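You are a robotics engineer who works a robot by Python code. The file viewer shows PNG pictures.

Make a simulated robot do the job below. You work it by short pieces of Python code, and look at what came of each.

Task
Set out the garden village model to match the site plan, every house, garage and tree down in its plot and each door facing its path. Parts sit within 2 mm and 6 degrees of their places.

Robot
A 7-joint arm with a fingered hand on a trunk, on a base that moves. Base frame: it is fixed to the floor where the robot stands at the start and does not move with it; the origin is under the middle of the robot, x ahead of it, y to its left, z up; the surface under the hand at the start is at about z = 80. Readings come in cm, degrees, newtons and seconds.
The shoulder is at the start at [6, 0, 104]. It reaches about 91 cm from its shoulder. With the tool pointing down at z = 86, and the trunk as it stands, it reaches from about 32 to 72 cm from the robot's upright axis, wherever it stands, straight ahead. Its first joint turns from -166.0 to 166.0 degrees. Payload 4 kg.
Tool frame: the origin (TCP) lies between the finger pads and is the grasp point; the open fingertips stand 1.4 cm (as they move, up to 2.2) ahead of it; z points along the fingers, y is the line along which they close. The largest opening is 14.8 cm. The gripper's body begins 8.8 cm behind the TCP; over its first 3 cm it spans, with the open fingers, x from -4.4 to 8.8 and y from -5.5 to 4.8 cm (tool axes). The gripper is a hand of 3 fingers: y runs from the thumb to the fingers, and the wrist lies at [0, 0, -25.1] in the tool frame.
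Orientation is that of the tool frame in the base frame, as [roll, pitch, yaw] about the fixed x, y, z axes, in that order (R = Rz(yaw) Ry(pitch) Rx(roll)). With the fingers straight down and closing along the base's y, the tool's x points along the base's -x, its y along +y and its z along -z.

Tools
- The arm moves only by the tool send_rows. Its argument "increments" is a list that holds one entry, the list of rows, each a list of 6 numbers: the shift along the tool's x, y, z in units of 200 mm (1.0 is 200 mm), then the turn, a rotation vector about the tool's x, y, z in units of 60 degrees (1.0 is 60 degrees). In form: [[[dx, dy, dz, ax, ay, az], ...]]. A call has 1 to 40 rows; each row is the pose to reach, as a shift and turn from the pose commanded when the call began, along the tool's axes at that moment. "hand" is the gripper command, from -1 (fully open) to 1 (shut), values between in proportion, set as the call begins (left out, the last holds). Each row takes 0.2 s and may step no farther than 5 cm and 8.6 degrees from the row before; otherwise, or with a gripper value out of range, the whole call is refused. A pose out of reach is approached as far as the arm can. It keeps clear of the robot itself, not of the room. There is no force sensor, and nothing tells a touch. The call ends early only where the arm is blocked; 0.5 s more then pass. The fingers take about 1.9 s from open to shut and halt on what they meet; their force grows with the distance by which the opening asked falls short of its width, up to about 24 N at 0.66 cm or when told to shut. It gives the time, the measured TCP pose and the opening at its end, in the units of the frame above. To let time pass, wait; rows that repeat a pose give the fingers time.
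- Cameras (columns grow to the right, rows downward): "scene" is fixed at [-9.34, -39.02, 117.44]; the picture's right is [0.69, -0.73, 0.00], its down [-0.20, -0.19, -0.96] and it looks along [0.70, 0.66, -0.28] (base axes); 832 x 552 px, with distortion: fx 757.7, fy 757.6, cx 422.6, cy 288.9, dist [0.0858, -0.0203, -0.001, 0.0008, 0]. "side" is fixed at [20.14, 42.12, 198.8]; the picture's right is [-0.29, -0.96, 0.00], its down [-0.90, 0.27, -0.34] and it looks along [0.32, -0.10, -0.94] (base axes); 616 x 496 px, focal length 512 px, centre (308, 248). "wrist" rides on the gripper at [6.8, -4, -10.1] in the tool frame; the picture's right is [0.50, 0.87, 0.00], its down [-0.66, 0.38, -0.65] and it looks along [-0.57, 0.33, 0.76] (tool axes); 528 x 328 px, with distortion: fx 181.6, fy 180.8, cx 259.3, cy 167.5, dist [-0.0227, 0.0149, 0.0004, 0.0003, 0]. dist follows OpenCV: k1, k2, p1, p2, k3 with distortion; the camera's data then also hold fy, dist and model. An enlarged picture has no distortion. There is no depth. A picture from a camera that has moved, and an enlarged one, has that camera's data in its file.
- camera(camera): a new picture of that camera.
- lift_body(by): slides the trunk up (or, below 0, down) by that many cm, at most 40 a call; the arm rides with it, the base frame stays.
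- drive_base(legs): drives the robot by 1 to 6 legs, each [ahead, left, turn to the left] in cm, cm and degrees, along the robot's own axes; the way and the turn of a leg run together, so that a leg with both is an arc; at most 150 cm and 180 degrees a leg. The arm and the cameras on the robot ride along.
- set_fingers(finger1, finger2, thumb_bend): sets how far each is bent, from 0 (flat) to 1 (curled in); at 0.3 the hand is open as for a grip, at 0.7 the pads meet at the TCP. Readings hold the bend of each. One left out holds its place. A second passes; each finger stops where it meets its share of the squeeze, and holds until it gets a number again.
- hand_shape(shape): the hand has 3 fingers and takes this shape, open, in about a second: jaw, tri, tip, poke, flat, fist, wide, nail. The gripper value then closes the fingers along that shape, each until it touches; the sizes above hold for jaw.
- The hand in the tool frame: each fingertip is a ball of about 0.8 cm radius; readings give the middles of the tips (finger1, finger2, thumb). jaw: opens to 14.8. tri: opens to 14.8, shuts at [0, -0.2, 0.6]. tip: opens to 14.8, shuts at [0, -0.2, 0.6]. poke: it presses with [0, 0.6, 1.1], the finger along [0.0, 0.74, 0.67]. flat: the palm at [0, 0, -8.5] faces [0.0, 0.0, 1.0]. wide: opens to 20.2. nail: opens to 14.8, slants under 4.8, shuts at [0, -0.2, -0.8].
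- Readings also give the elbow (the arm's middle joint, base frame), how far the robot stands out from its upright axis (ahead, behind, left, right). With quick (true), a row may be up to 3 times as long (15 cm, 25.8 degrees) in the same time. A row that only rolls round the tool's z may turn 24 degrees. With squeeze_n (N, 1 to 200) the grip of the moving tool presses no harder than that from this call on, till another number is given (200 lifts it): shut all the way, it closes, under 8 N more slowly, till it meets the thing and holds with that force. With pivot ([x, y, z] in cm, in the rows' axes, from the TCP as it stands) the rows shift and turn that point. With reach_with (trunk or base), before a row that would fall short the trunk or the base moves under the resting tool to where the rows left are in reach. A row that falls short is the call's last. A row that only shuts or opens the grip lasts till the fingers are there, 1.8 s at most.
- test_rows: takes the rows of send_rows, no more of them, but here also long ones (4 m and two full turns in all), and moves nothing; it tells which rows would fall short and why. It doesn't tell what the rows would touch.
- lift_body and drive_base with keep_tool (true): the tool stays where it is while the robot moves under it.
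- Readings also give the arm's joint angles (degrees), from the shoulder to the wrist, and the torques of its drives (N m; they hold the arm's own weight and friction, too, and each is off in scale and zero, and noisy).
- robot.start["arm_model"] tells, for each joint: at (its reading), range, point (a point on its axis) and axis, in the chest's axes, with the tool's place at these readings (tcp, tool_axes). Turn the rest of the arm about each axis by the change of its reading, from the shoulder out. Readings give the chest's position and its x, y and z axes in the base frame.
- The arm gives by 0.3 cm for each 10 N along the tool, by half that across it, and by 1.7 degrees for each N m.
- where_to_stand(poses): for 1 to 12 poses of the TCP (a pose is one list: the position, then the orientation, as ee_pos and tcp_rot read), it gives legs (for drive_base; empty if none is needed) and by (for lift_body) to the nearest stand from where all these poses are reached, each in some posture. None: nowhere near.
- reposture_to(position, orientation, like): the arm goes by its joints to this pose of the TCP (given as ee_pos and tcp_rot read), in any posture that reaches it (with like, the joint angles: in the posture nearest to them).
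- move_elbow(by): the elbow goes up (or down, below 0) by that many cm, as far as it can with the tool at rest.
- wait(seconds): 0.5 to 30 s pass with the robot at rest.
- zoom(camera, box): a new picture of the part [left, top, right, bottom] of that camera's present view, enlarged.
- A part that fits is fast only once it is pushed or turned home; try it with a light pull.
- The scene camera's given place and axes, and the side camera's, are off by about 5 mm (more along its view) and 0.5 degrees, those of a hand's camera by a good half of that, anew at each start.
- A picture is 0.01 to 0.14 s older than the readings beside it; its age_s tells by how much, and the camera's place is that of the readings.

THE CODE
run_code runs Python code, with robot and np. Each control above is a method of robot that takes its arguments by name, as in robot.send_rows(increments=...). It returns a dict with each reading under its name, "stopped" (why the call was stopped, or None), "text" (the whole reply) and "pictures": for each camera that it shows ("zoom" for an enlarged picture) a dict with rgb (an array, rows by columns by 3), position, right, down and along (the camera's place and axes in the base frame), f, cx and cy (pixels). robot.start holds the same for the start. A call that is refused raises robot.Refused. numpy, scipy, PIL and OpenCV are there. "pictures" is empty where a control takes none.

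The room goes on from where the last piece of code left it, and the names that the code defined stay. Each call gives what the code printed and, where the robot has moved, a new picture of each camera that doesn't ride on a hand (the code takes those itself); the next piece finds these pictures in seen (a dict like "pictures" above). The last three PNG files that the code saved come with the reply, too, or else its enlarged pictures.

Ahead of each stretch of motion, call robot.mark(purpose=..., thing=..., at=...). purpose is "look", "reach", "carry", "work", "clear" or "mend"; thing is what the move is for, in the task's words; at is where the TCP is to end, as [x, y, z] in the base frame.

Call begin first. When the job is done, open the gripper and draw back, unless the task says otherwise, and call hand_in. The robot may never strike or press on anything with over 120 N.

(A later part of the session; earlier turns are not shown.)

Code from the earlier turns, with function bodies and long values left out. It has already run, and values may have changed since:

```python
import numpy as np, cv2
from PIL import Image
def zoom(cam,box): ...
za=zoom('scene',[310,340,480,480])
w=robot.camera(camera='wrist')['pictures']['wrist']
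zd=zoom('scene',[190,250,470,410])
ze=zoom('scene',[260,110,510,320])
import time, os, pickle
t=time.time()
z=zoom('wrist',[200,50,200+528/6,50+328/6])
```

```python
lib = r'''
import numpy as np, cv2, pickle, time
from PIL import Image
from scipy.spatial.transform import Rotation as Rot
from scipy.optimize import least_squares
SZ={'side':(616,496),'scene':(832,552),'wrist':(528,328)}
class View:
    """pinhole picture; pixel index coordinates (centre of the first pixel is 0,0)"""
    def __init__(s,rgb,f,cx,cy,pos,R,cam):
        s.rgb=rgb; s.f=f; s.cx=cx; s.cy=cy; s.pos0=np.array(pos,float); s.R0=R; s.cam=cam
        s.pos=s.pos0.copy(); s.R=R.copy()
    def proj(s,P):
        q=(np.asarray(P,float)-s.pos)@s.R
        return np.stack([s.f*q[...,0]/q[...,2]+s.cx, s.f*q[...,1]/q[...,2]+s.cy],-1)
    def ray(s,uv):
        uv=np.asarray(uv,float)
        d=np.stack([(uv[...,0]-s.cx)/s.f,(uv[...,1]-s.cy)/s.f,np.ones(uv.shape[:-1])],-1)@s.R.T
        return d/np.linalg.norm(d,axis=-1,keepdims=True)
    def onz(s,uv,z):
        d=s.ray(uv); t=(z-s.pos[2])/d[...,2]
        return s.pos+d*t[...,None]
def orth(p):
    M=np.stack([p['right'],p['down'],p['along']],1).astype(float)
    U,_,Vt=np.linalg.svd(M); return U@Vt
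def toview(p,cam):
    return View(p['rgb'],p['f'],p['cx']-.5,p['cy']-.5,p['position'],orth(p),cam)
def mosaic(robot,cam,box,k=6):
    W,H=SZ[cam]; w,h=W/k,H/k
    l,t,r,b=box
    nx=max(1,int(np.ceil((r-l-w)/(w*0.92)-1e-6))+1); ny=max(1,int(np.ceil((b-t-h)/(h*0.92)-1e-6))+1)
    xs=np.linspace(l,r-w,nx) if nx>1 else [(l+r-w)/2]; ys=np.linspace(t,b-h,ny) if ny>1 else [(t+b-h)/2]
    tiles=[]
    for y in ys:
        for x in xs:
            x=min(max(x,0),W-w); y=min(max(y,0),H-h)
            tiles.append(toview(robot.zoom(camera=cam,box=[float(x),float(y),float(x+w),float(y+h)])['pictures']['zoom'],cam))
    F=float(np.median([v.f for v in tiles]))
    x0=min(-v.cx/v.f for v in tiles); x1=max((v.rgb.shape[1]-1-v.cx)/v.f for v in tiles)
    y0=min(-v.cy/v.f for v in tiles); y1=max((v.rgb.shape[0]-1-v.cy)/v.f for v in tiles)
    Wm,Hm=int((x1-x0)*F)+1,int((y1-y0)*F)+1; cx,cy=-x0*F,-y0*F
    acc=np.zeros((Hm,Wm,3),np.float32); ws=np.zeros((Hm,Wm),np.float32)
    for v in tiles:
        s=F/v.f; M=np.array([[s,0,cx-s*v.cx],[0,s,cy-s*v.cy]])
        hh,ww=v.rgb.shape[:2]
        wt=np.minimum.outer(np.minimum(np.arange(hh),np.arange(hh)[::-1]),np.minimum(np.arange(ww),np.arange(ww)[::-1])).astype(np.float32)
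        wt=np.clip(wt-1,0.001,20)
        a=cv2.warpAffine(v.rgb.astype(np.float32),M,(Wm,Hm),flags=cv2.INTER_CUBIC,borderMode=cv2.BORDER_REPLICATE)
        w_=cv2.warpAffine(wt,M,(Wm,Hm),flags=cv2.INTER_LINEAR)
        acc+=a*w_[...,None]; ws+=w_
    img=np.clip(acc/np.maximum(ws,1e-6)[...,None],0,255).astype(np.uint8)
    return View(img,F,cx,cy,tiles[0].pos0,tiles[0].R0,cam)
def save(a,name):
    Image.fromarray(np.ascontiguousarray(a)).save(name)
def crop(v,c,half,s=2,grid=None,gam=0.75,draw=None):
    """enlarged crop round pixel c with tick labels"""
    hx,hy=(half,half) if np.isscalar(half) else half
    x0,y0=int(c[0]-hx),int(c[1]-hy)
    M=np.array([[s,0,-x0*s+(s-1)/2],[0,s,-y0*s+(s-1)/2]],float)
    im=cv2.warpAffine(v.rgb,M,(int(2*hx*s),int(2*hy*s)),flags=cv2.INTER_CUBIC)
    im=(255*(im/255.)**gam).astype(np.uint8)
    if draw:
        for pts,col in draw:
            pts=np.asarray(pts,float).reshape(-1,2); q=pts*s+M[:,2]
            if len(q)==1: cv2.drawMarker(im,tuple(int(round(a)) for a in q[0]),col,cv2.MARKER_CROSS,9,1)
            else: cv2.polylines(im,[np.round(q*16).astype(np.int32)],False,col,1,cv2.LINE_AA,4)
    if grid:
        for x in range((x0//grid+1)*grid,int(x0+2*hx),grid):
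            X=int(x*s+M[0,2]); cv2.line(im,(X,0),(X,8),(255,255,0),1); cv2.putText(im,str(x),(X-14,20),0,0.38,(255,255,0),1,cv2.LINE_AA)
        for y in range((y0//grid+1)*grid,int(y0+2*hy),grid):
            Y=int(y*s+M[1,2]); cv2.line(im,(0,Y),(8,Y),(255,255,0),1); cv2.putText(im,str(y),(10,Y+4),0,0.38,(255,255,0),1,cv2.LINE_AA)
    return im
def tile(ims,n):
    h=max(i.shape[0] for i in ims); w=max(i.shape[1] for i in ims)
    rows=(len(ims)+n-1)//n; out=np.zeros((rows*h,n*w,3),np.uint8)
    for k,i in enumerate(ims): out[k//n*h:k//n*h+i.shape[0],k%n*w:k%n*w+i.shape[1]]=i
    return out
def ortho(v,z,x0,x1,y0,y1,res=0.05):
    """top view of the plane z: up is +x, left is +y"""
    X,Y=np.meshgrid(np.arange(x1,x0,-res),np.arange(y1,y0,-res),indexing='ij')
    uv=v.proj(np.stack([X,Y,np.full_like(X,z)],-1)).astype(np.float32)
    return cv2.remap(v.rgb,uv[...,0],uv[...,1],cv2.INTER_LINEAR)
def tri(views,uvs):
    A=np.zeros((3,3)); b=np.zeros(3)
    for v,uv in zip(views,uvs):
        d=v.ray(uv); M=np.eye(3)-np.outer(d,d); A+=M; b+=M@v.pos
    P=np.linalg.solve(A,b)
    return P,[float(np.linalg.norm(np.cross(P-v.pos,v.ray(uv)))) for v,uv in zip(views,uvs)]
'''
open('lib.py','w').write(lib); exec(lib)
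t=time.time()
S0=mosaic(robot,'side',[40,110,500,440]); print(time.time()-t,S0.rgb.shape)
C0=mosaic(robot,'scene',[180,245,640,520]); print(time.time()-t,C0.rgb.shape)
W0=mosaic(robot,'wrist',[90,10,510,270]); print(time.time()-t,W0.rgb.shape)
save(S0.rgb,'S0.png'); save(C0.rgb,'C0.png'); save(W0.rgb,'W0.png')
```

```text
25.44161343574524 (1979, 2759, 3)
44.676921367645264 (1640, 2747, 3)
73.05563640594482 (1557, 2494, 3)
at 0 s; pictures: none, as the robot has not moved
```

View /workdir/runs/start0/S0.png

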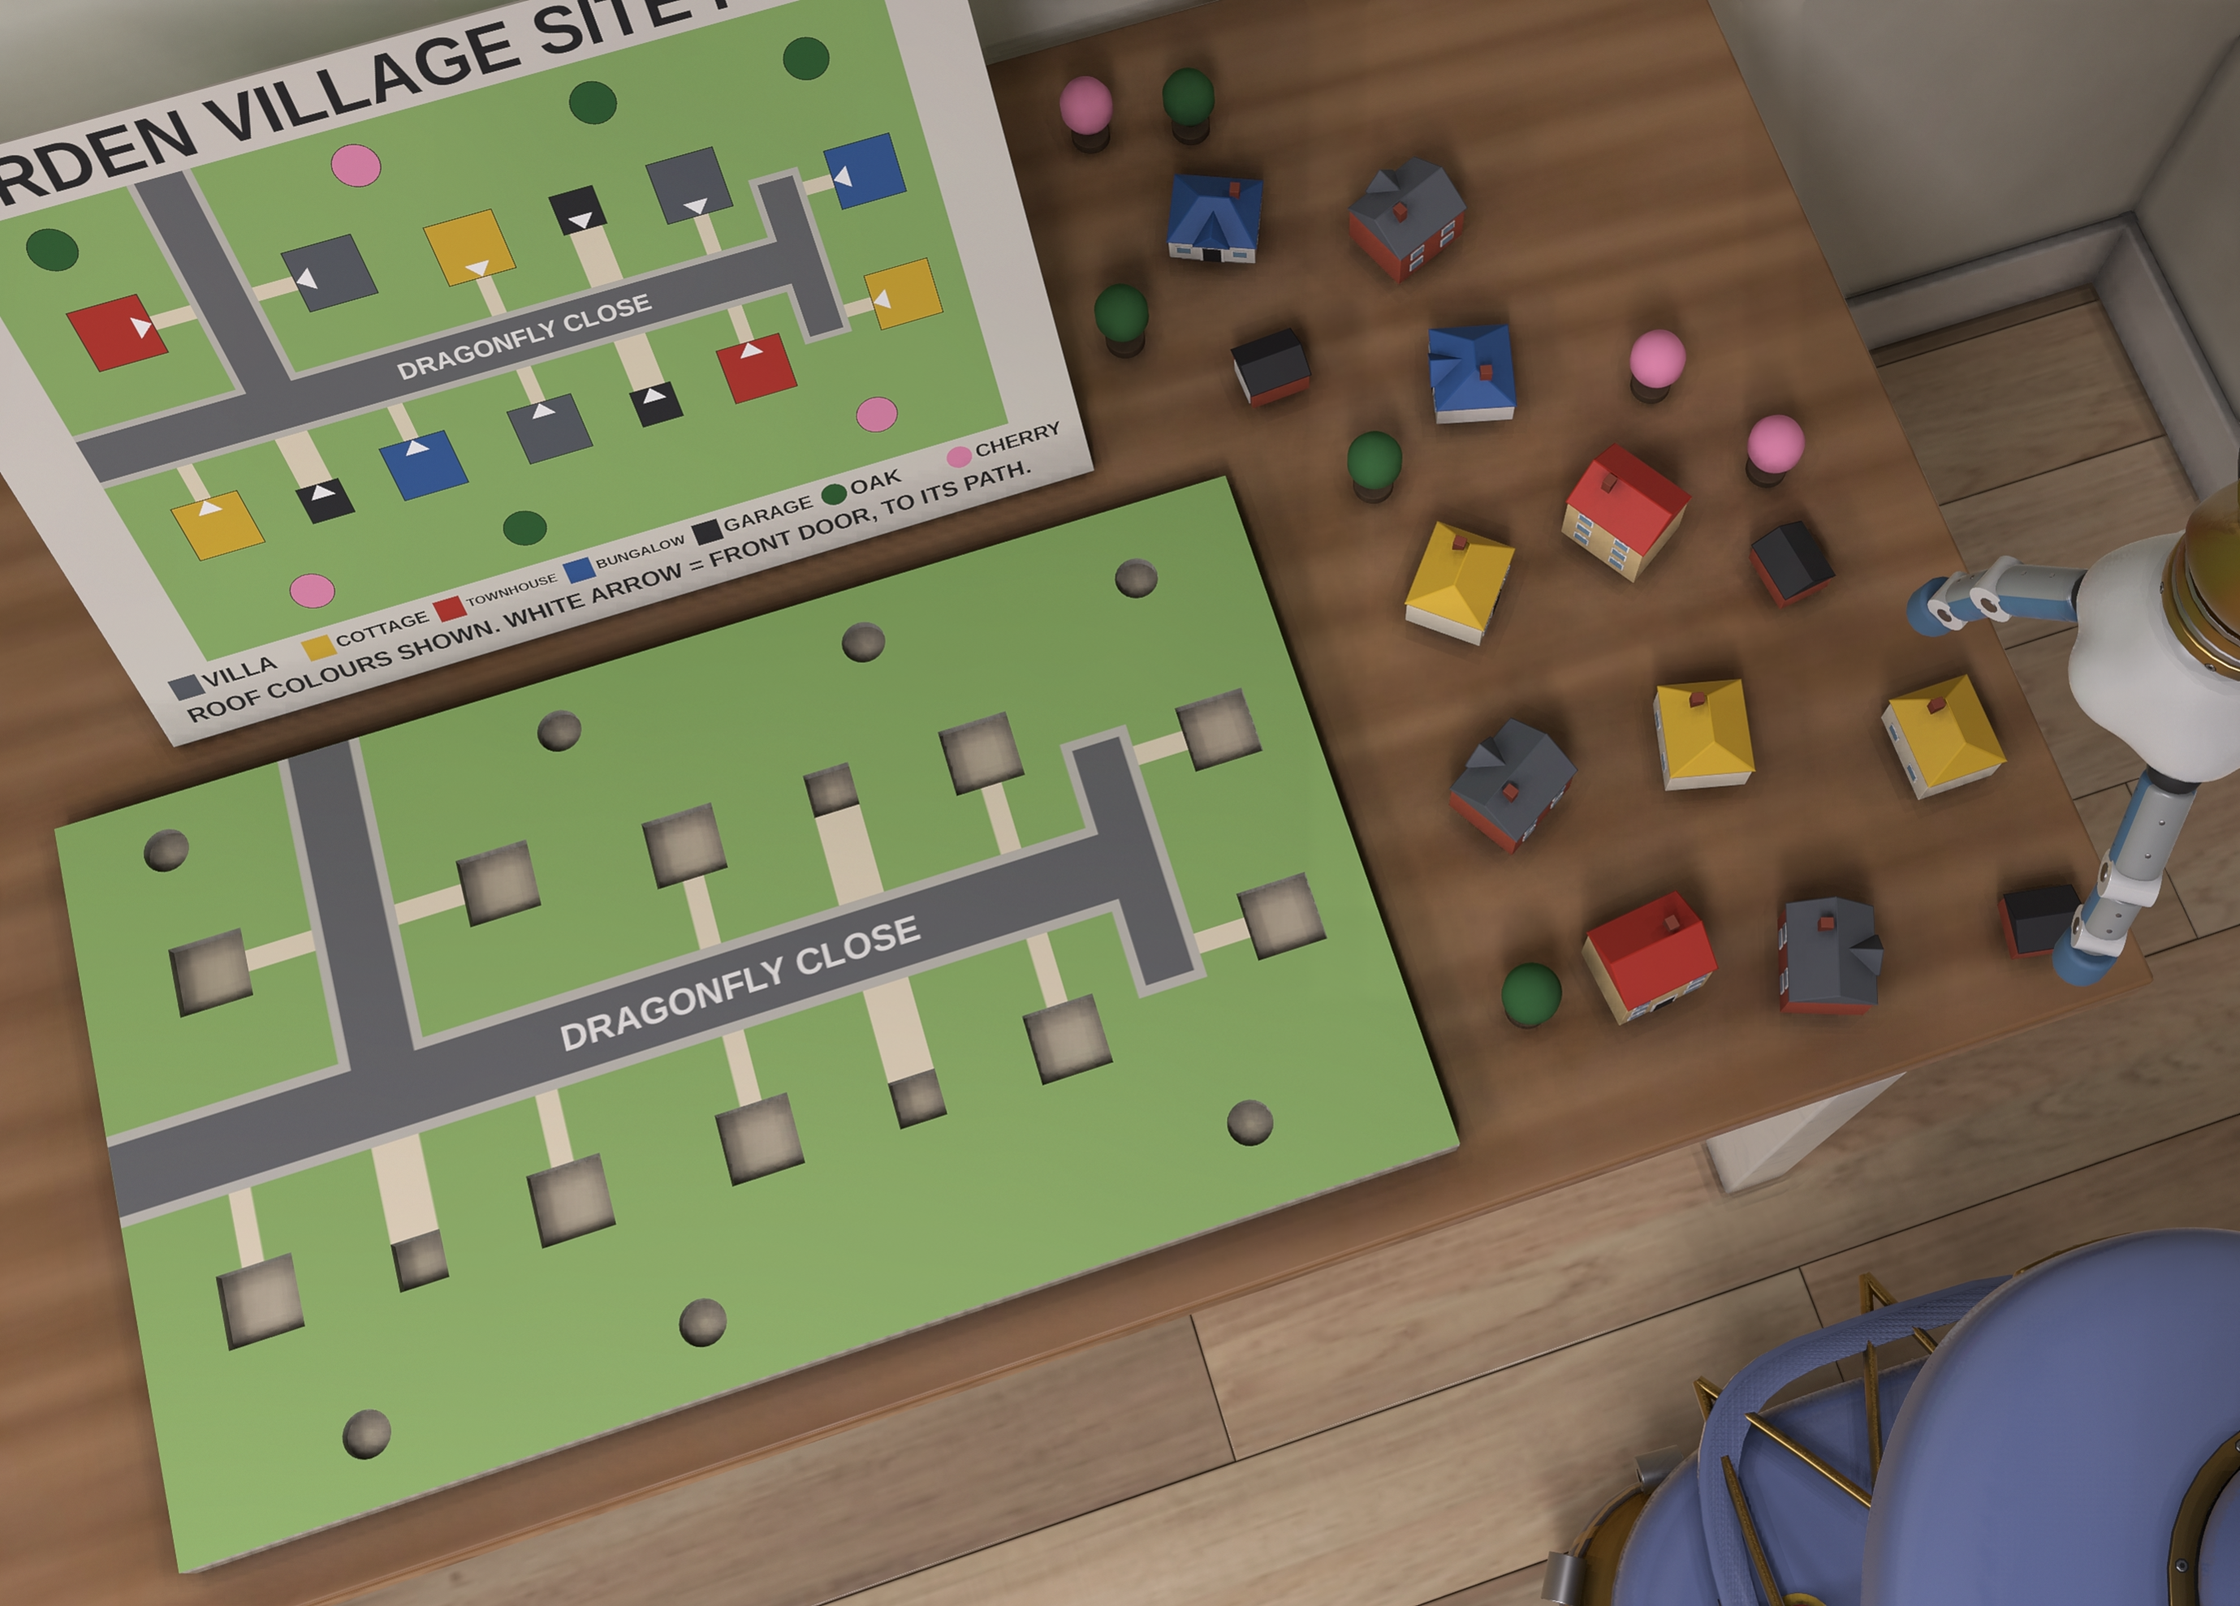

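View /workdir/runs/start0/C0.png

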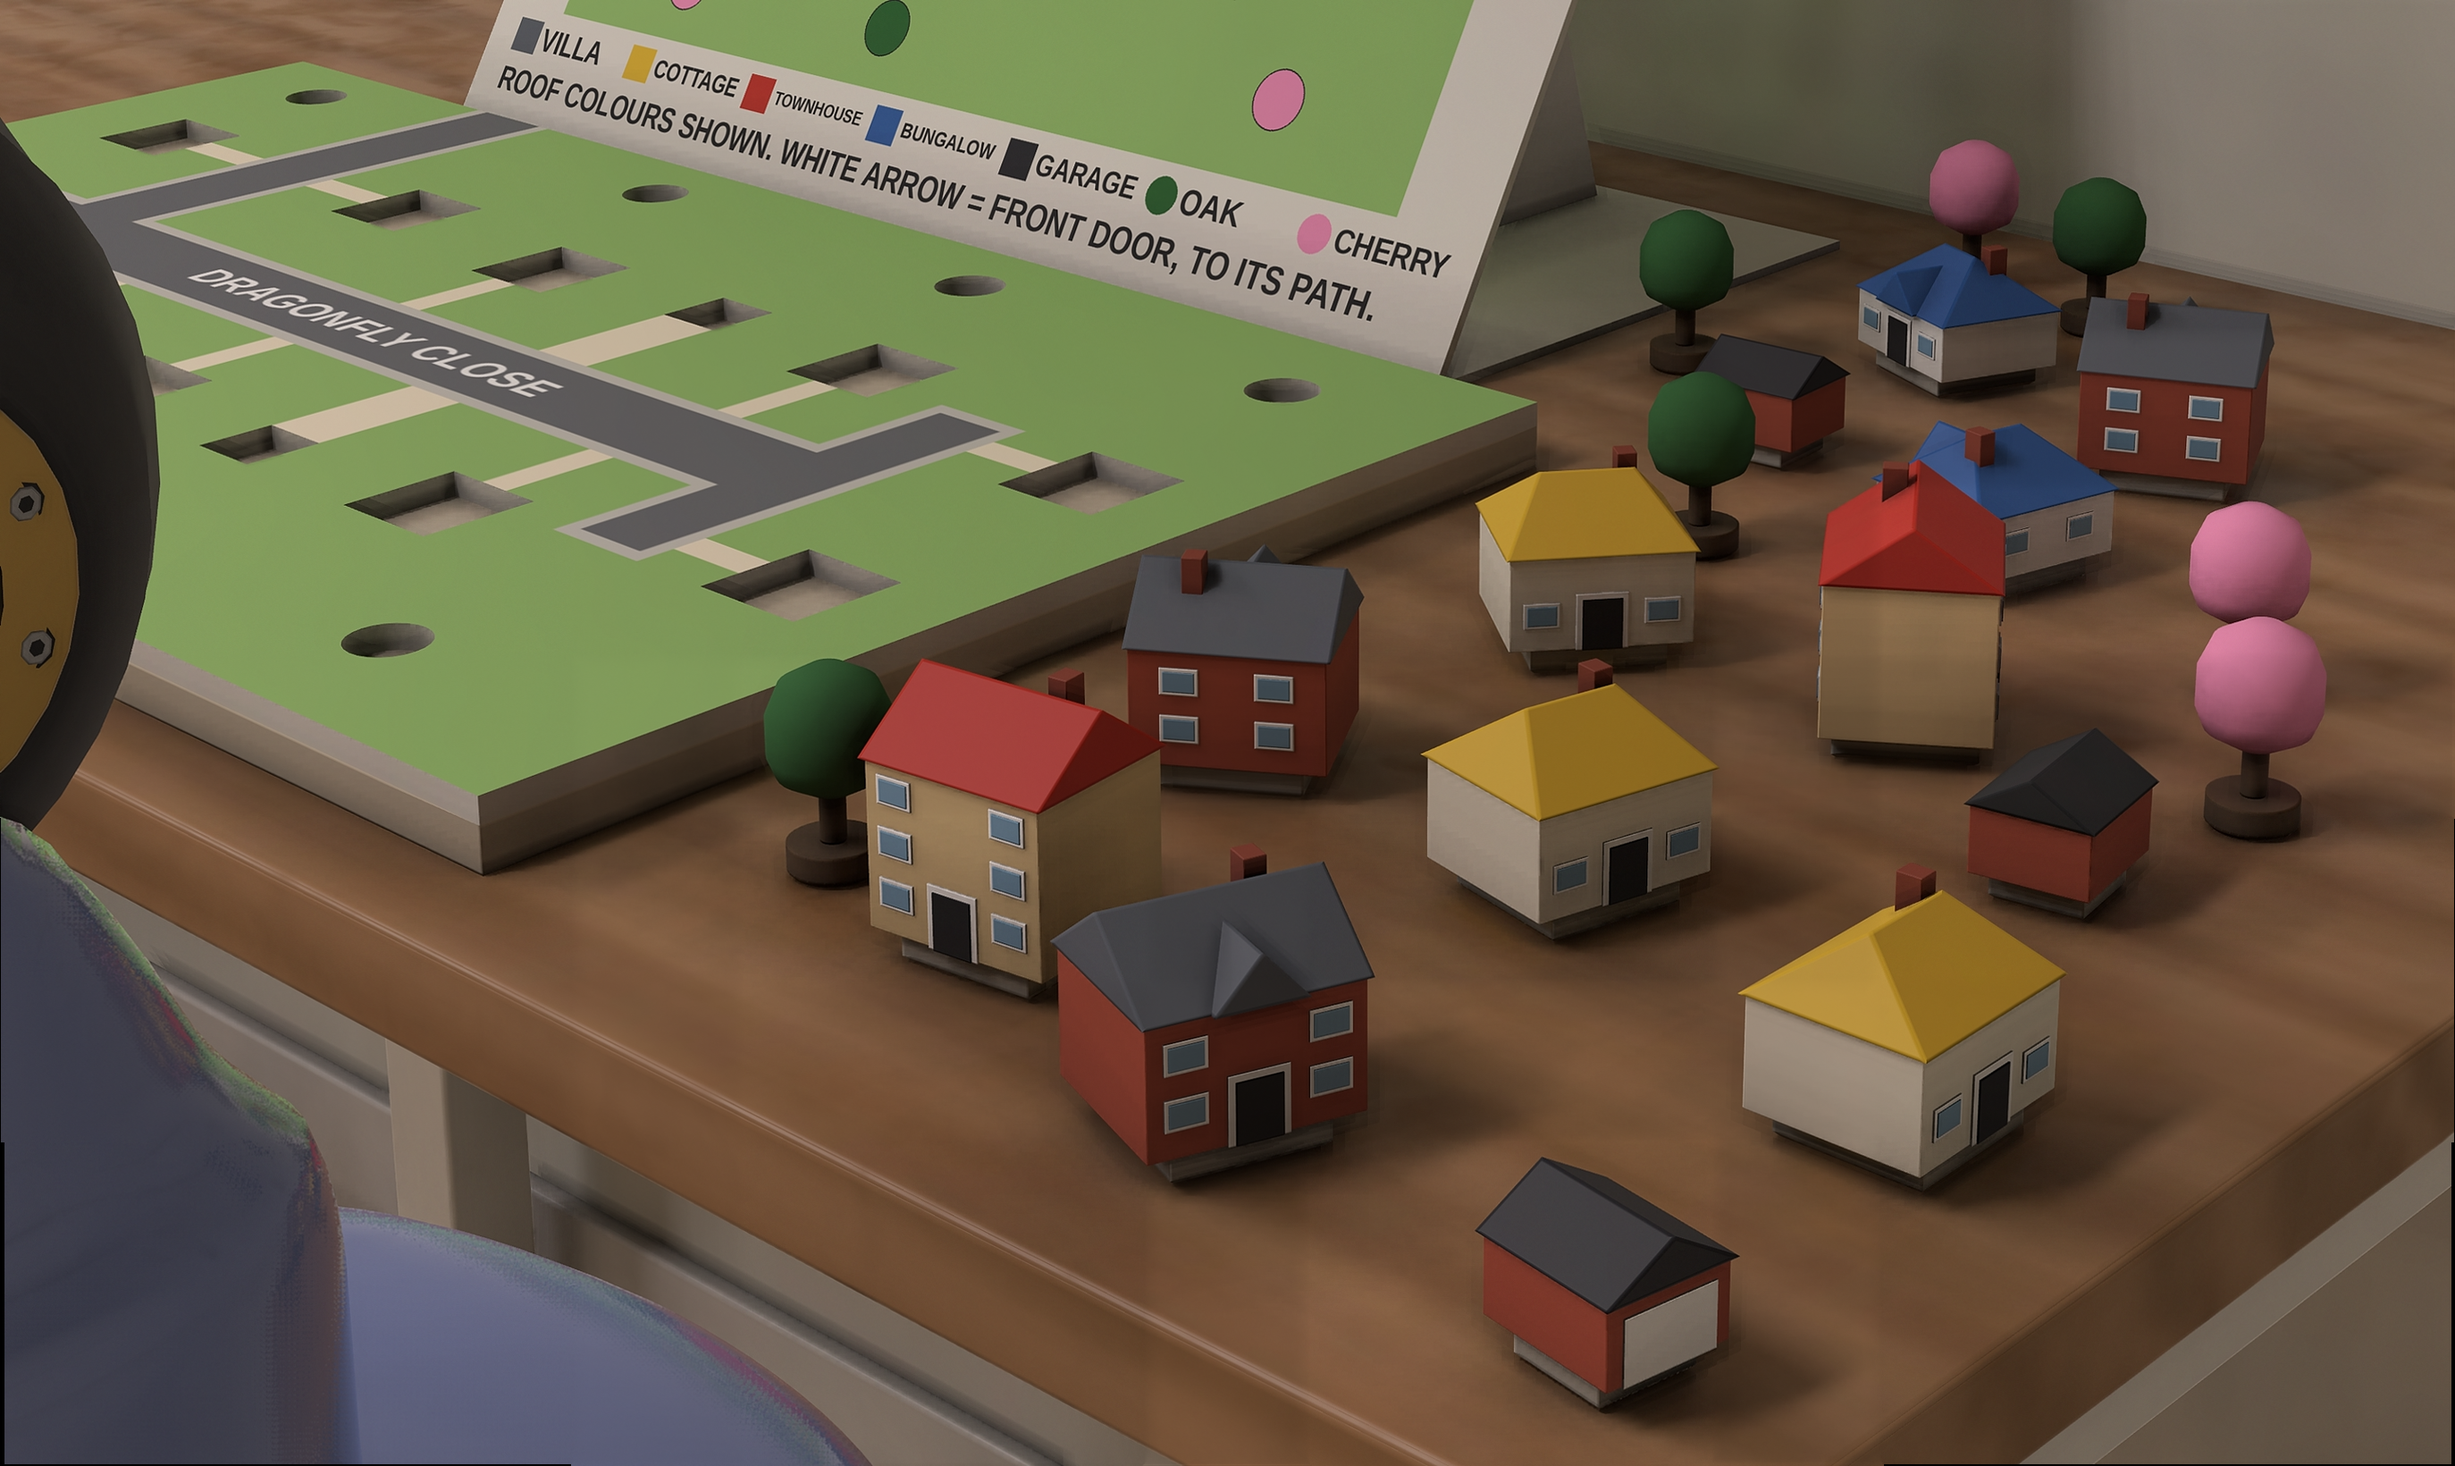

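View /workdir/runs/start0/W0.png

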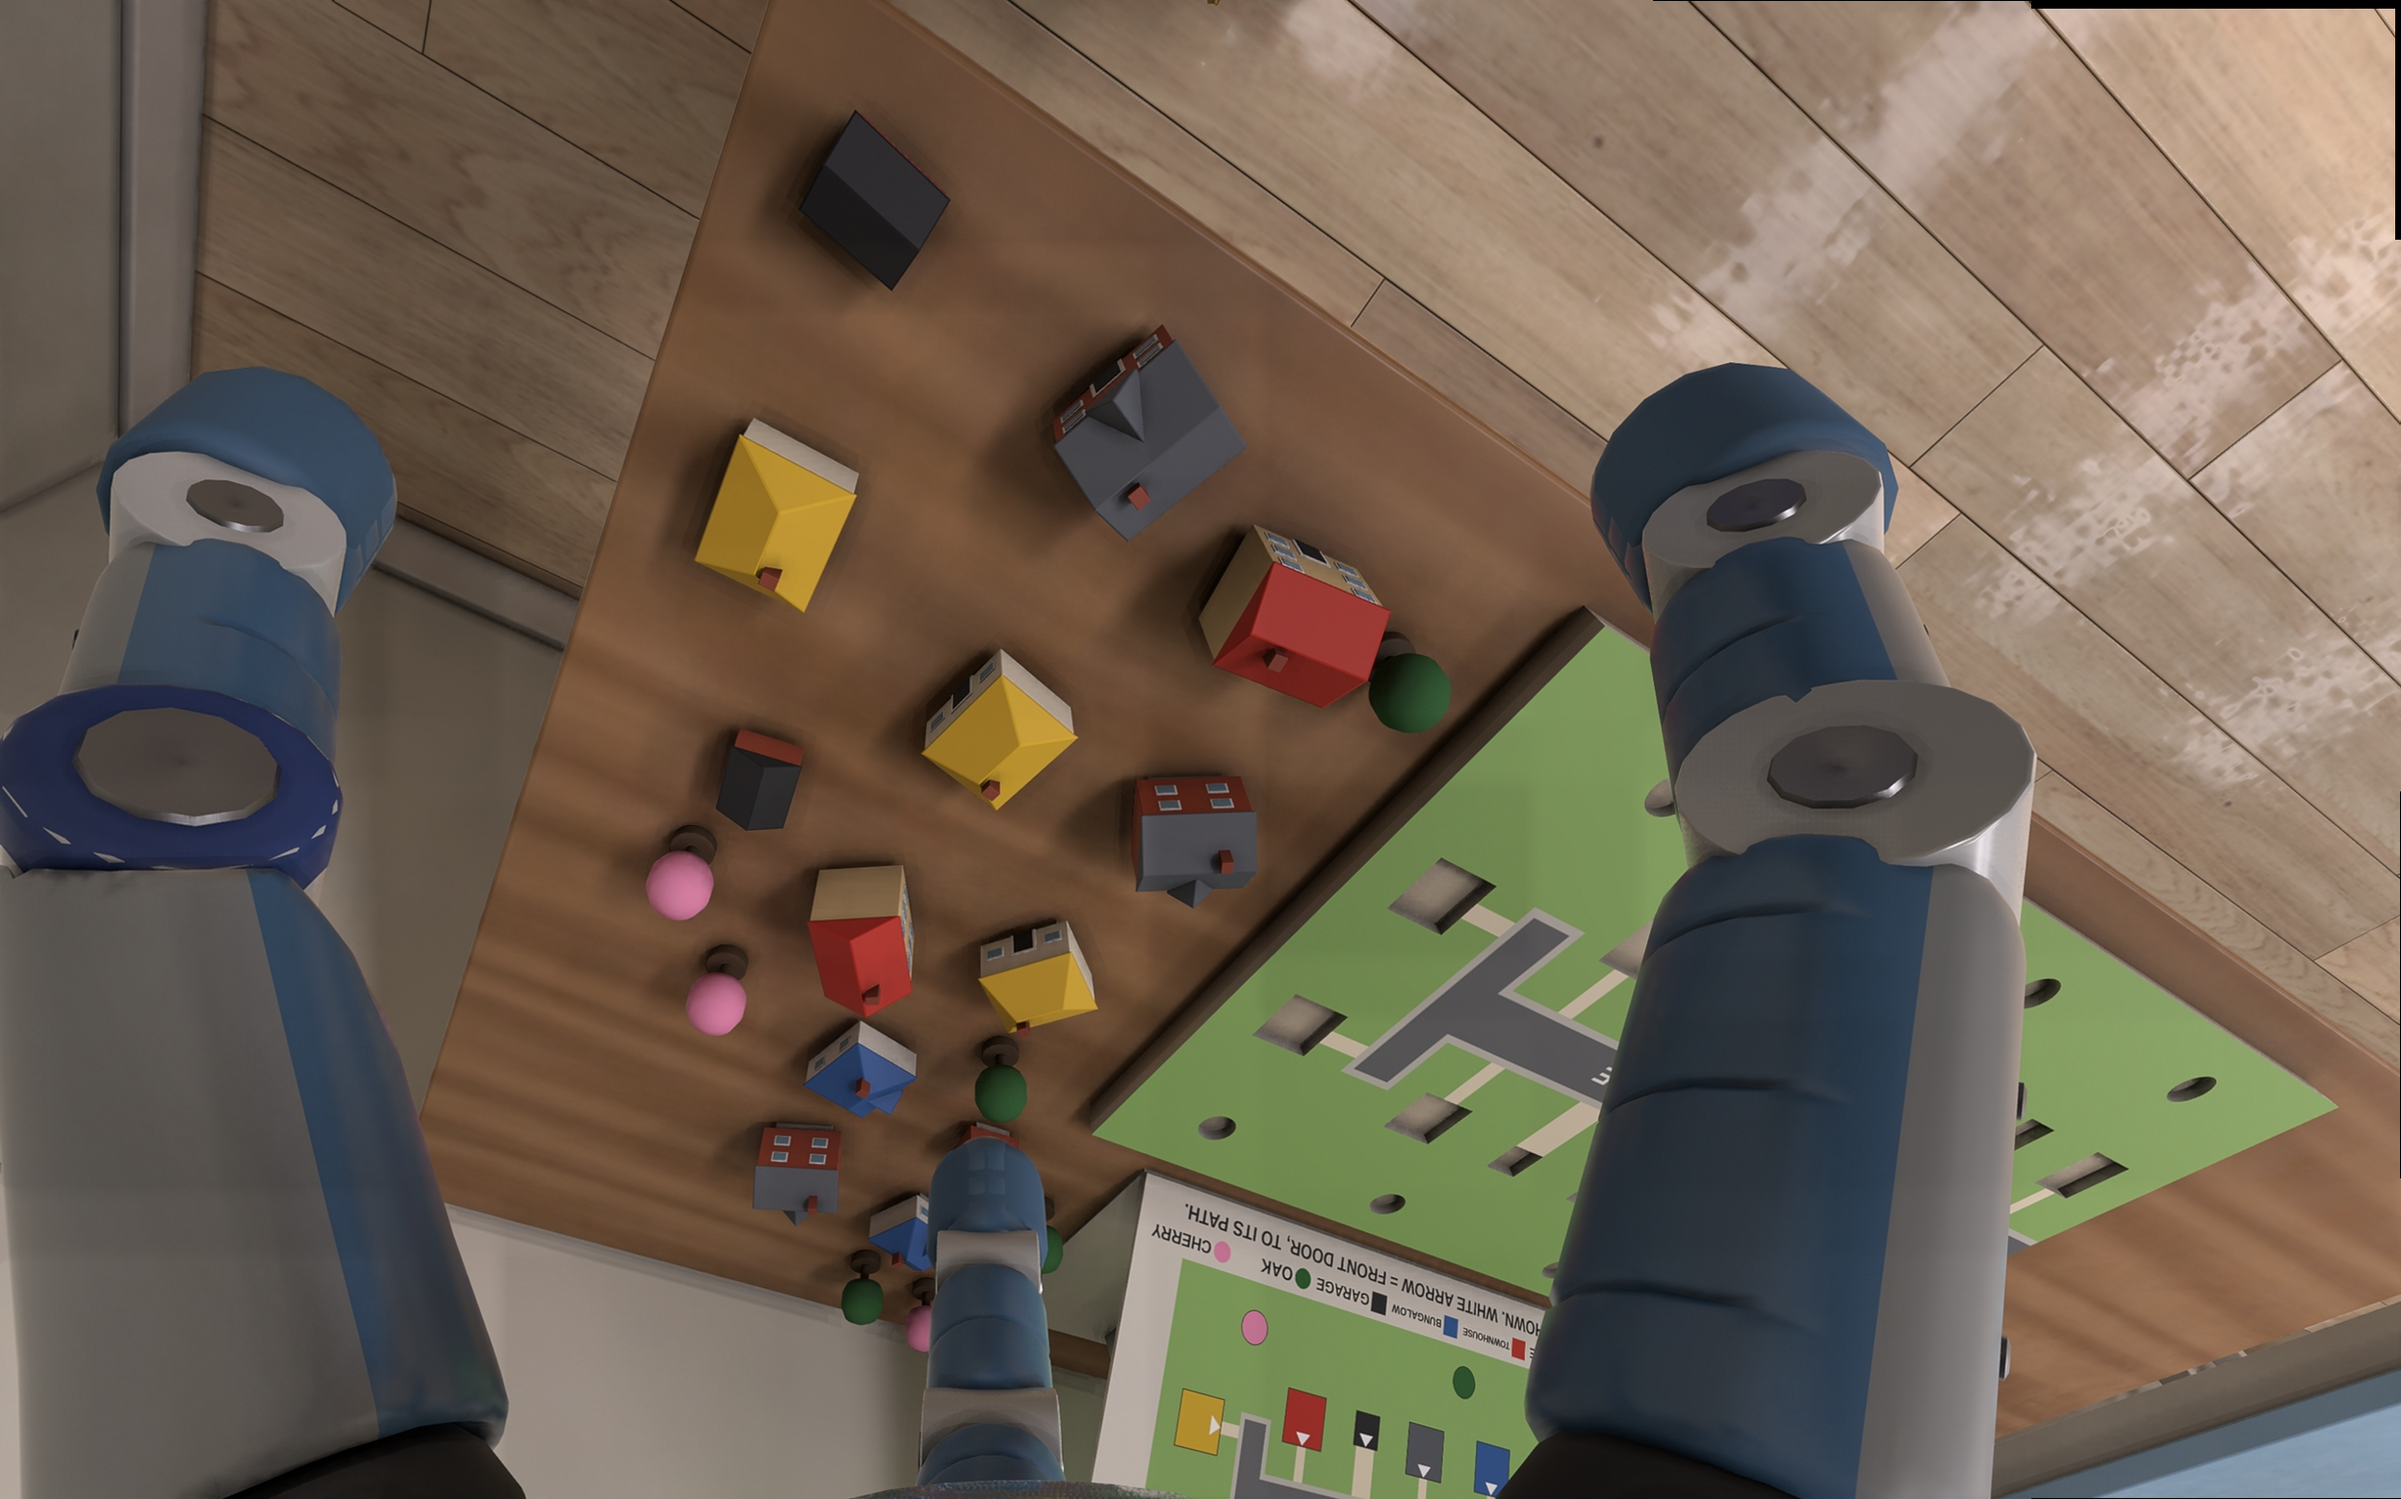

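```python
kS,kC,kW=2759/2268,2747/2486,2494/2422
def dS(p): return (np.array(p,float)+.5)*kS-.5
def dC(p): return (np.array(p,float)+.5)*kC-.5
def dW(p): return (np.array(p,float)+.5)*kW-.5
pts={ # name: S, C, W
'bNR':((1477,1160),(485,805),(1618,632)),'bFR':((1241,482),(1556,407),(1102,1144)),'bFL':((55,840),(307,62),None),'bNL':((181,1594),None,(2358,1116)),
'b1FL':((1252,902),(819,556),(1455,942)),'b1FR':((1321,883),(911,590),(1400,915)),'b1NR':((1343,951),(805,628),(1454,865)),'b1NL':((1273,972),(709,593),(1509,894)),
'b2FL':((1190,717),(1105,457),(1312,1065)),'b2FR':((1256,697),(1199,486),(1264,1043)),'b2NR':((1278,761),(1106,520),(1310,1003)),'b2NL':((1211,781),(1010,490),(1359,1025)),
'b3FL':((950,741),(888,348),(1444,1153)),'b3FR':((1018,721),(969,373),(1397,1135)),'b3NR':((1037,785),(877,402),(1439,1102)),'b3NL':((968,806),(796,376),(1485,1120)),
'b4FL':((170,962),(189,121),(2096,1207)),'b4NL':((183,1030),(101,140),None),
'Y3a':((1912,711),None,(811,617)),'Y3b':((1992,684),(2092,985),(701,565)),'Y3c':((2031,771),(1951,1075),(747,438)),'Y3d':((1951,798),(1760,1005),(864,499)),
'Y2b':((1763,688),(1740,776),(930,760)),'Y2c':((1777,781),(1560,830),(1011,683)),'Y2d':((1691,787),(1439,763),(1087,743)),
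'V3b':((1895,910),(1392,989),(1063,447)),'V3c':((1902,1014),(1159,1044),(1186,343)),'V3d':((1811,1013),(1064,953),(1257,450)),
'R2c':((1739,981),(1052,823),(1283,568)),'R2d':((1649,1021),(869,767),(1403,616)),
'V1c':((1485,209),(2282,393),(762,1176)),'V1d':((1417,262),(2103,374),(848,1178)),
'c3':((1798,449),(2289,693),(685,892)),'o3':((1391,465),(1722,434),(1009,1102)),'o1':((1203,97),(2126,229),(870,1312)),'c2':((1678,362),(2278,570),(722,1012)),'o4':((1550,1007),(839,737),(1422,699)),
}
del pts['b4FL']
VS=[S0,C0,W0]; DD=[dS,dC,dW]
obs=[(n,i,DD[i](p)) for n,ps in pts.items() for i,p in enumerate(ps) if p is not None]
names=list(pts)
P0=np.array([tri([VS[i] for m,i,p in obs if m==n],[p for m,i,p in obs if m==n])[0] for n in names])
def setcam(v,x): v.pos=v.pos0+x[:3]; v.R=Rot.from_rotvec(np.radians(x[3:6])).as_matrix()@v.R0
def res(x):
    for i in range(3): setcam(VS[i],x[6*i:6*i+6])
    P=x[19:].reshape(-1,3); r=[]
    for n,i,p in obs: r+=list((VS[i].proj(P[names.index(n)])-p)/1.0)
    for i,(a,b) in enumerate([(.5,.4),(.5,.4),(.25,.25)]): r+=list(x[6*i:6*i+3]/a)+list(x[6*i+3:6*i+6]/b)
    r+=[(P[k,2]-x[18])/0.005 for k,n in enumerate(names) if n[0]=='b']
    return np.array(r)
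x0=np.r_[np.zeros(18),82,P0.ravel()]
sol=least_squares(res,x0,loss='soft_l1',f_scale=2); r=res(sol.x)
np.set_printoptions(precision=2,suppress=True,linewidth=170)
print(sol.x[:18].reshape(3,6),sol.x[18]); camx=sol.x[:18].reshape(3,6).copy()
P=sol.x[19:].reshape(-1,3)
for k,n in enumerate(names): print(n,P[k],[round(float(np.hypot(*r[2*j:2*j+2])),1) for j,o in enumerate(obs) if o[0]==n])
```

```text
[[ 0.17 -0.1  -0.37 -0.12  0.09 -0.32]
 [-0.52 -0.39  0.46  0.09  0.39  0.71]
 [ 0.07  0.12 -0.02 -0.19  0.12 -0.05]] 81.95329608888454
bNR [35.63 29.48 81.95] [3.6, 0.5, 0.9]
bFR [71.3  30.24 81.95] [0.2, 0.2, 0.8]
bFL [69.98 89.86 81.95] [0.2, 0.5]
bNL [34.25 89.15 81.95] [0.2, 0.2]
b1FL [50.1  35.98 81.95] [3.4, 0.3, 1.9]
b1FR [50.13 32.53 81.95] [0.7, 0.0, 0.8]
b1NR [46.75 32.47 81.95] [2.0, 1.5, 0.8]
b1NL [46.66 35.95 81.95] [0.5, 0.5, 0.6]
b2FL [60.02 36.19 81.95] [0.4, 1.2, 3.0]
b2FR [60.09 32.77 81.95] [1.0, 0.7, 0.4]
b2NR [56.68 32.69 81.95] [1.9, 2.1, 3.1]
b2NL [56.57 36.12 81.95] [0.3, 0.5, 0.7]
b3FL [62.22 47.69 81.95] [1.0, 0.3, 3.4]
b3FR [62.28 44.25 81.95] [0.1, 0.4, 1.0]
b3NR [58.87 44.19 81.95] [0.7, 0.5, 1.5]
b3NL [58.8  47.63 81.95] [0.6, 0.5, 0.7]
b4NL [58.95 85.38 81.95] [0.4, 0.3]
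Y3a [49.72  2.75 83.16] [1.4, 1.1]
Y3b [49.85 -1.41 83.2 ] [1.2, 0.2, 1.5]
Y3c [45.17 -1.57 83.19] [0.8, 0.7, 0.7]
Y3d [45.02  2.59 83.17] [0.9, 0.3, 0.7]
Y2b [52.88  9.28 83.21] [0.4, 0.2, 0.6]
Y2c [48.32 10.29 83.18] [1.7, 0.6, 2.3]
Y2d [49.14 14.33 83.17] [1.0, 0.4, 0.6]
V3b [40.27  7.4  83.56] [8.6, 0.2, 3.1]
V3c [35.81  8.92 83.59] [3.0, 0.5, 1.3]
V3d [37.13 12.85 83.57] [1.1, 0.7, 0.7]
R2c [39.46 15.71 84.56] [1.8, 0.4, 2.1]
R2d [38.75 20.38 84.58] [3.2, 0.7, 0.7]
V1c [81.68 13.96 83.55] [1.1, 1.2, 1.3]
V1d [79.74 18.27 83.55] [1.2, 0.3, 2.7]
c3 [64.22  3.16 83.37] [0.7, 0.3, 1.1]
o3 [69.37 22.94 83.36] [0.4, 0.4, 1.5]
o1 [92.58 25.99 83.36] [0.4, 0.3, 0.4]
c2 [70.53  7.29 83.39] [0.4, 0.3, 1.0]
o4 [41.06 24.21 83.37] [1.4, 0.5, 0.8]
at 0 s; pictures: none, as the robot has not moved
```

```python
ims=[crop(C0,dC((1930,1050)),200,2,50,0.55),crop(C0,dC((1230,1030)),200,2,50,0.55),crop(C0,dC((1630,1300)),200,2,50,0.55),crop(C0,dC((2200,760)),200,2,50,0.55)]
save(tile(ims,2),'a.png')
ims=[crop(C0,dC((1030,850)),200,2,50,0.55),crop(C0,dC((1990,330)),200,2,50,0.55)]
save(tile(ims,2),'b.png')
z=zoom('side',[330,270,616,496]); save(z['rgb'],'c.png')
```

```text
at 0 s; pictures: a.png, b.png, c.png
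```

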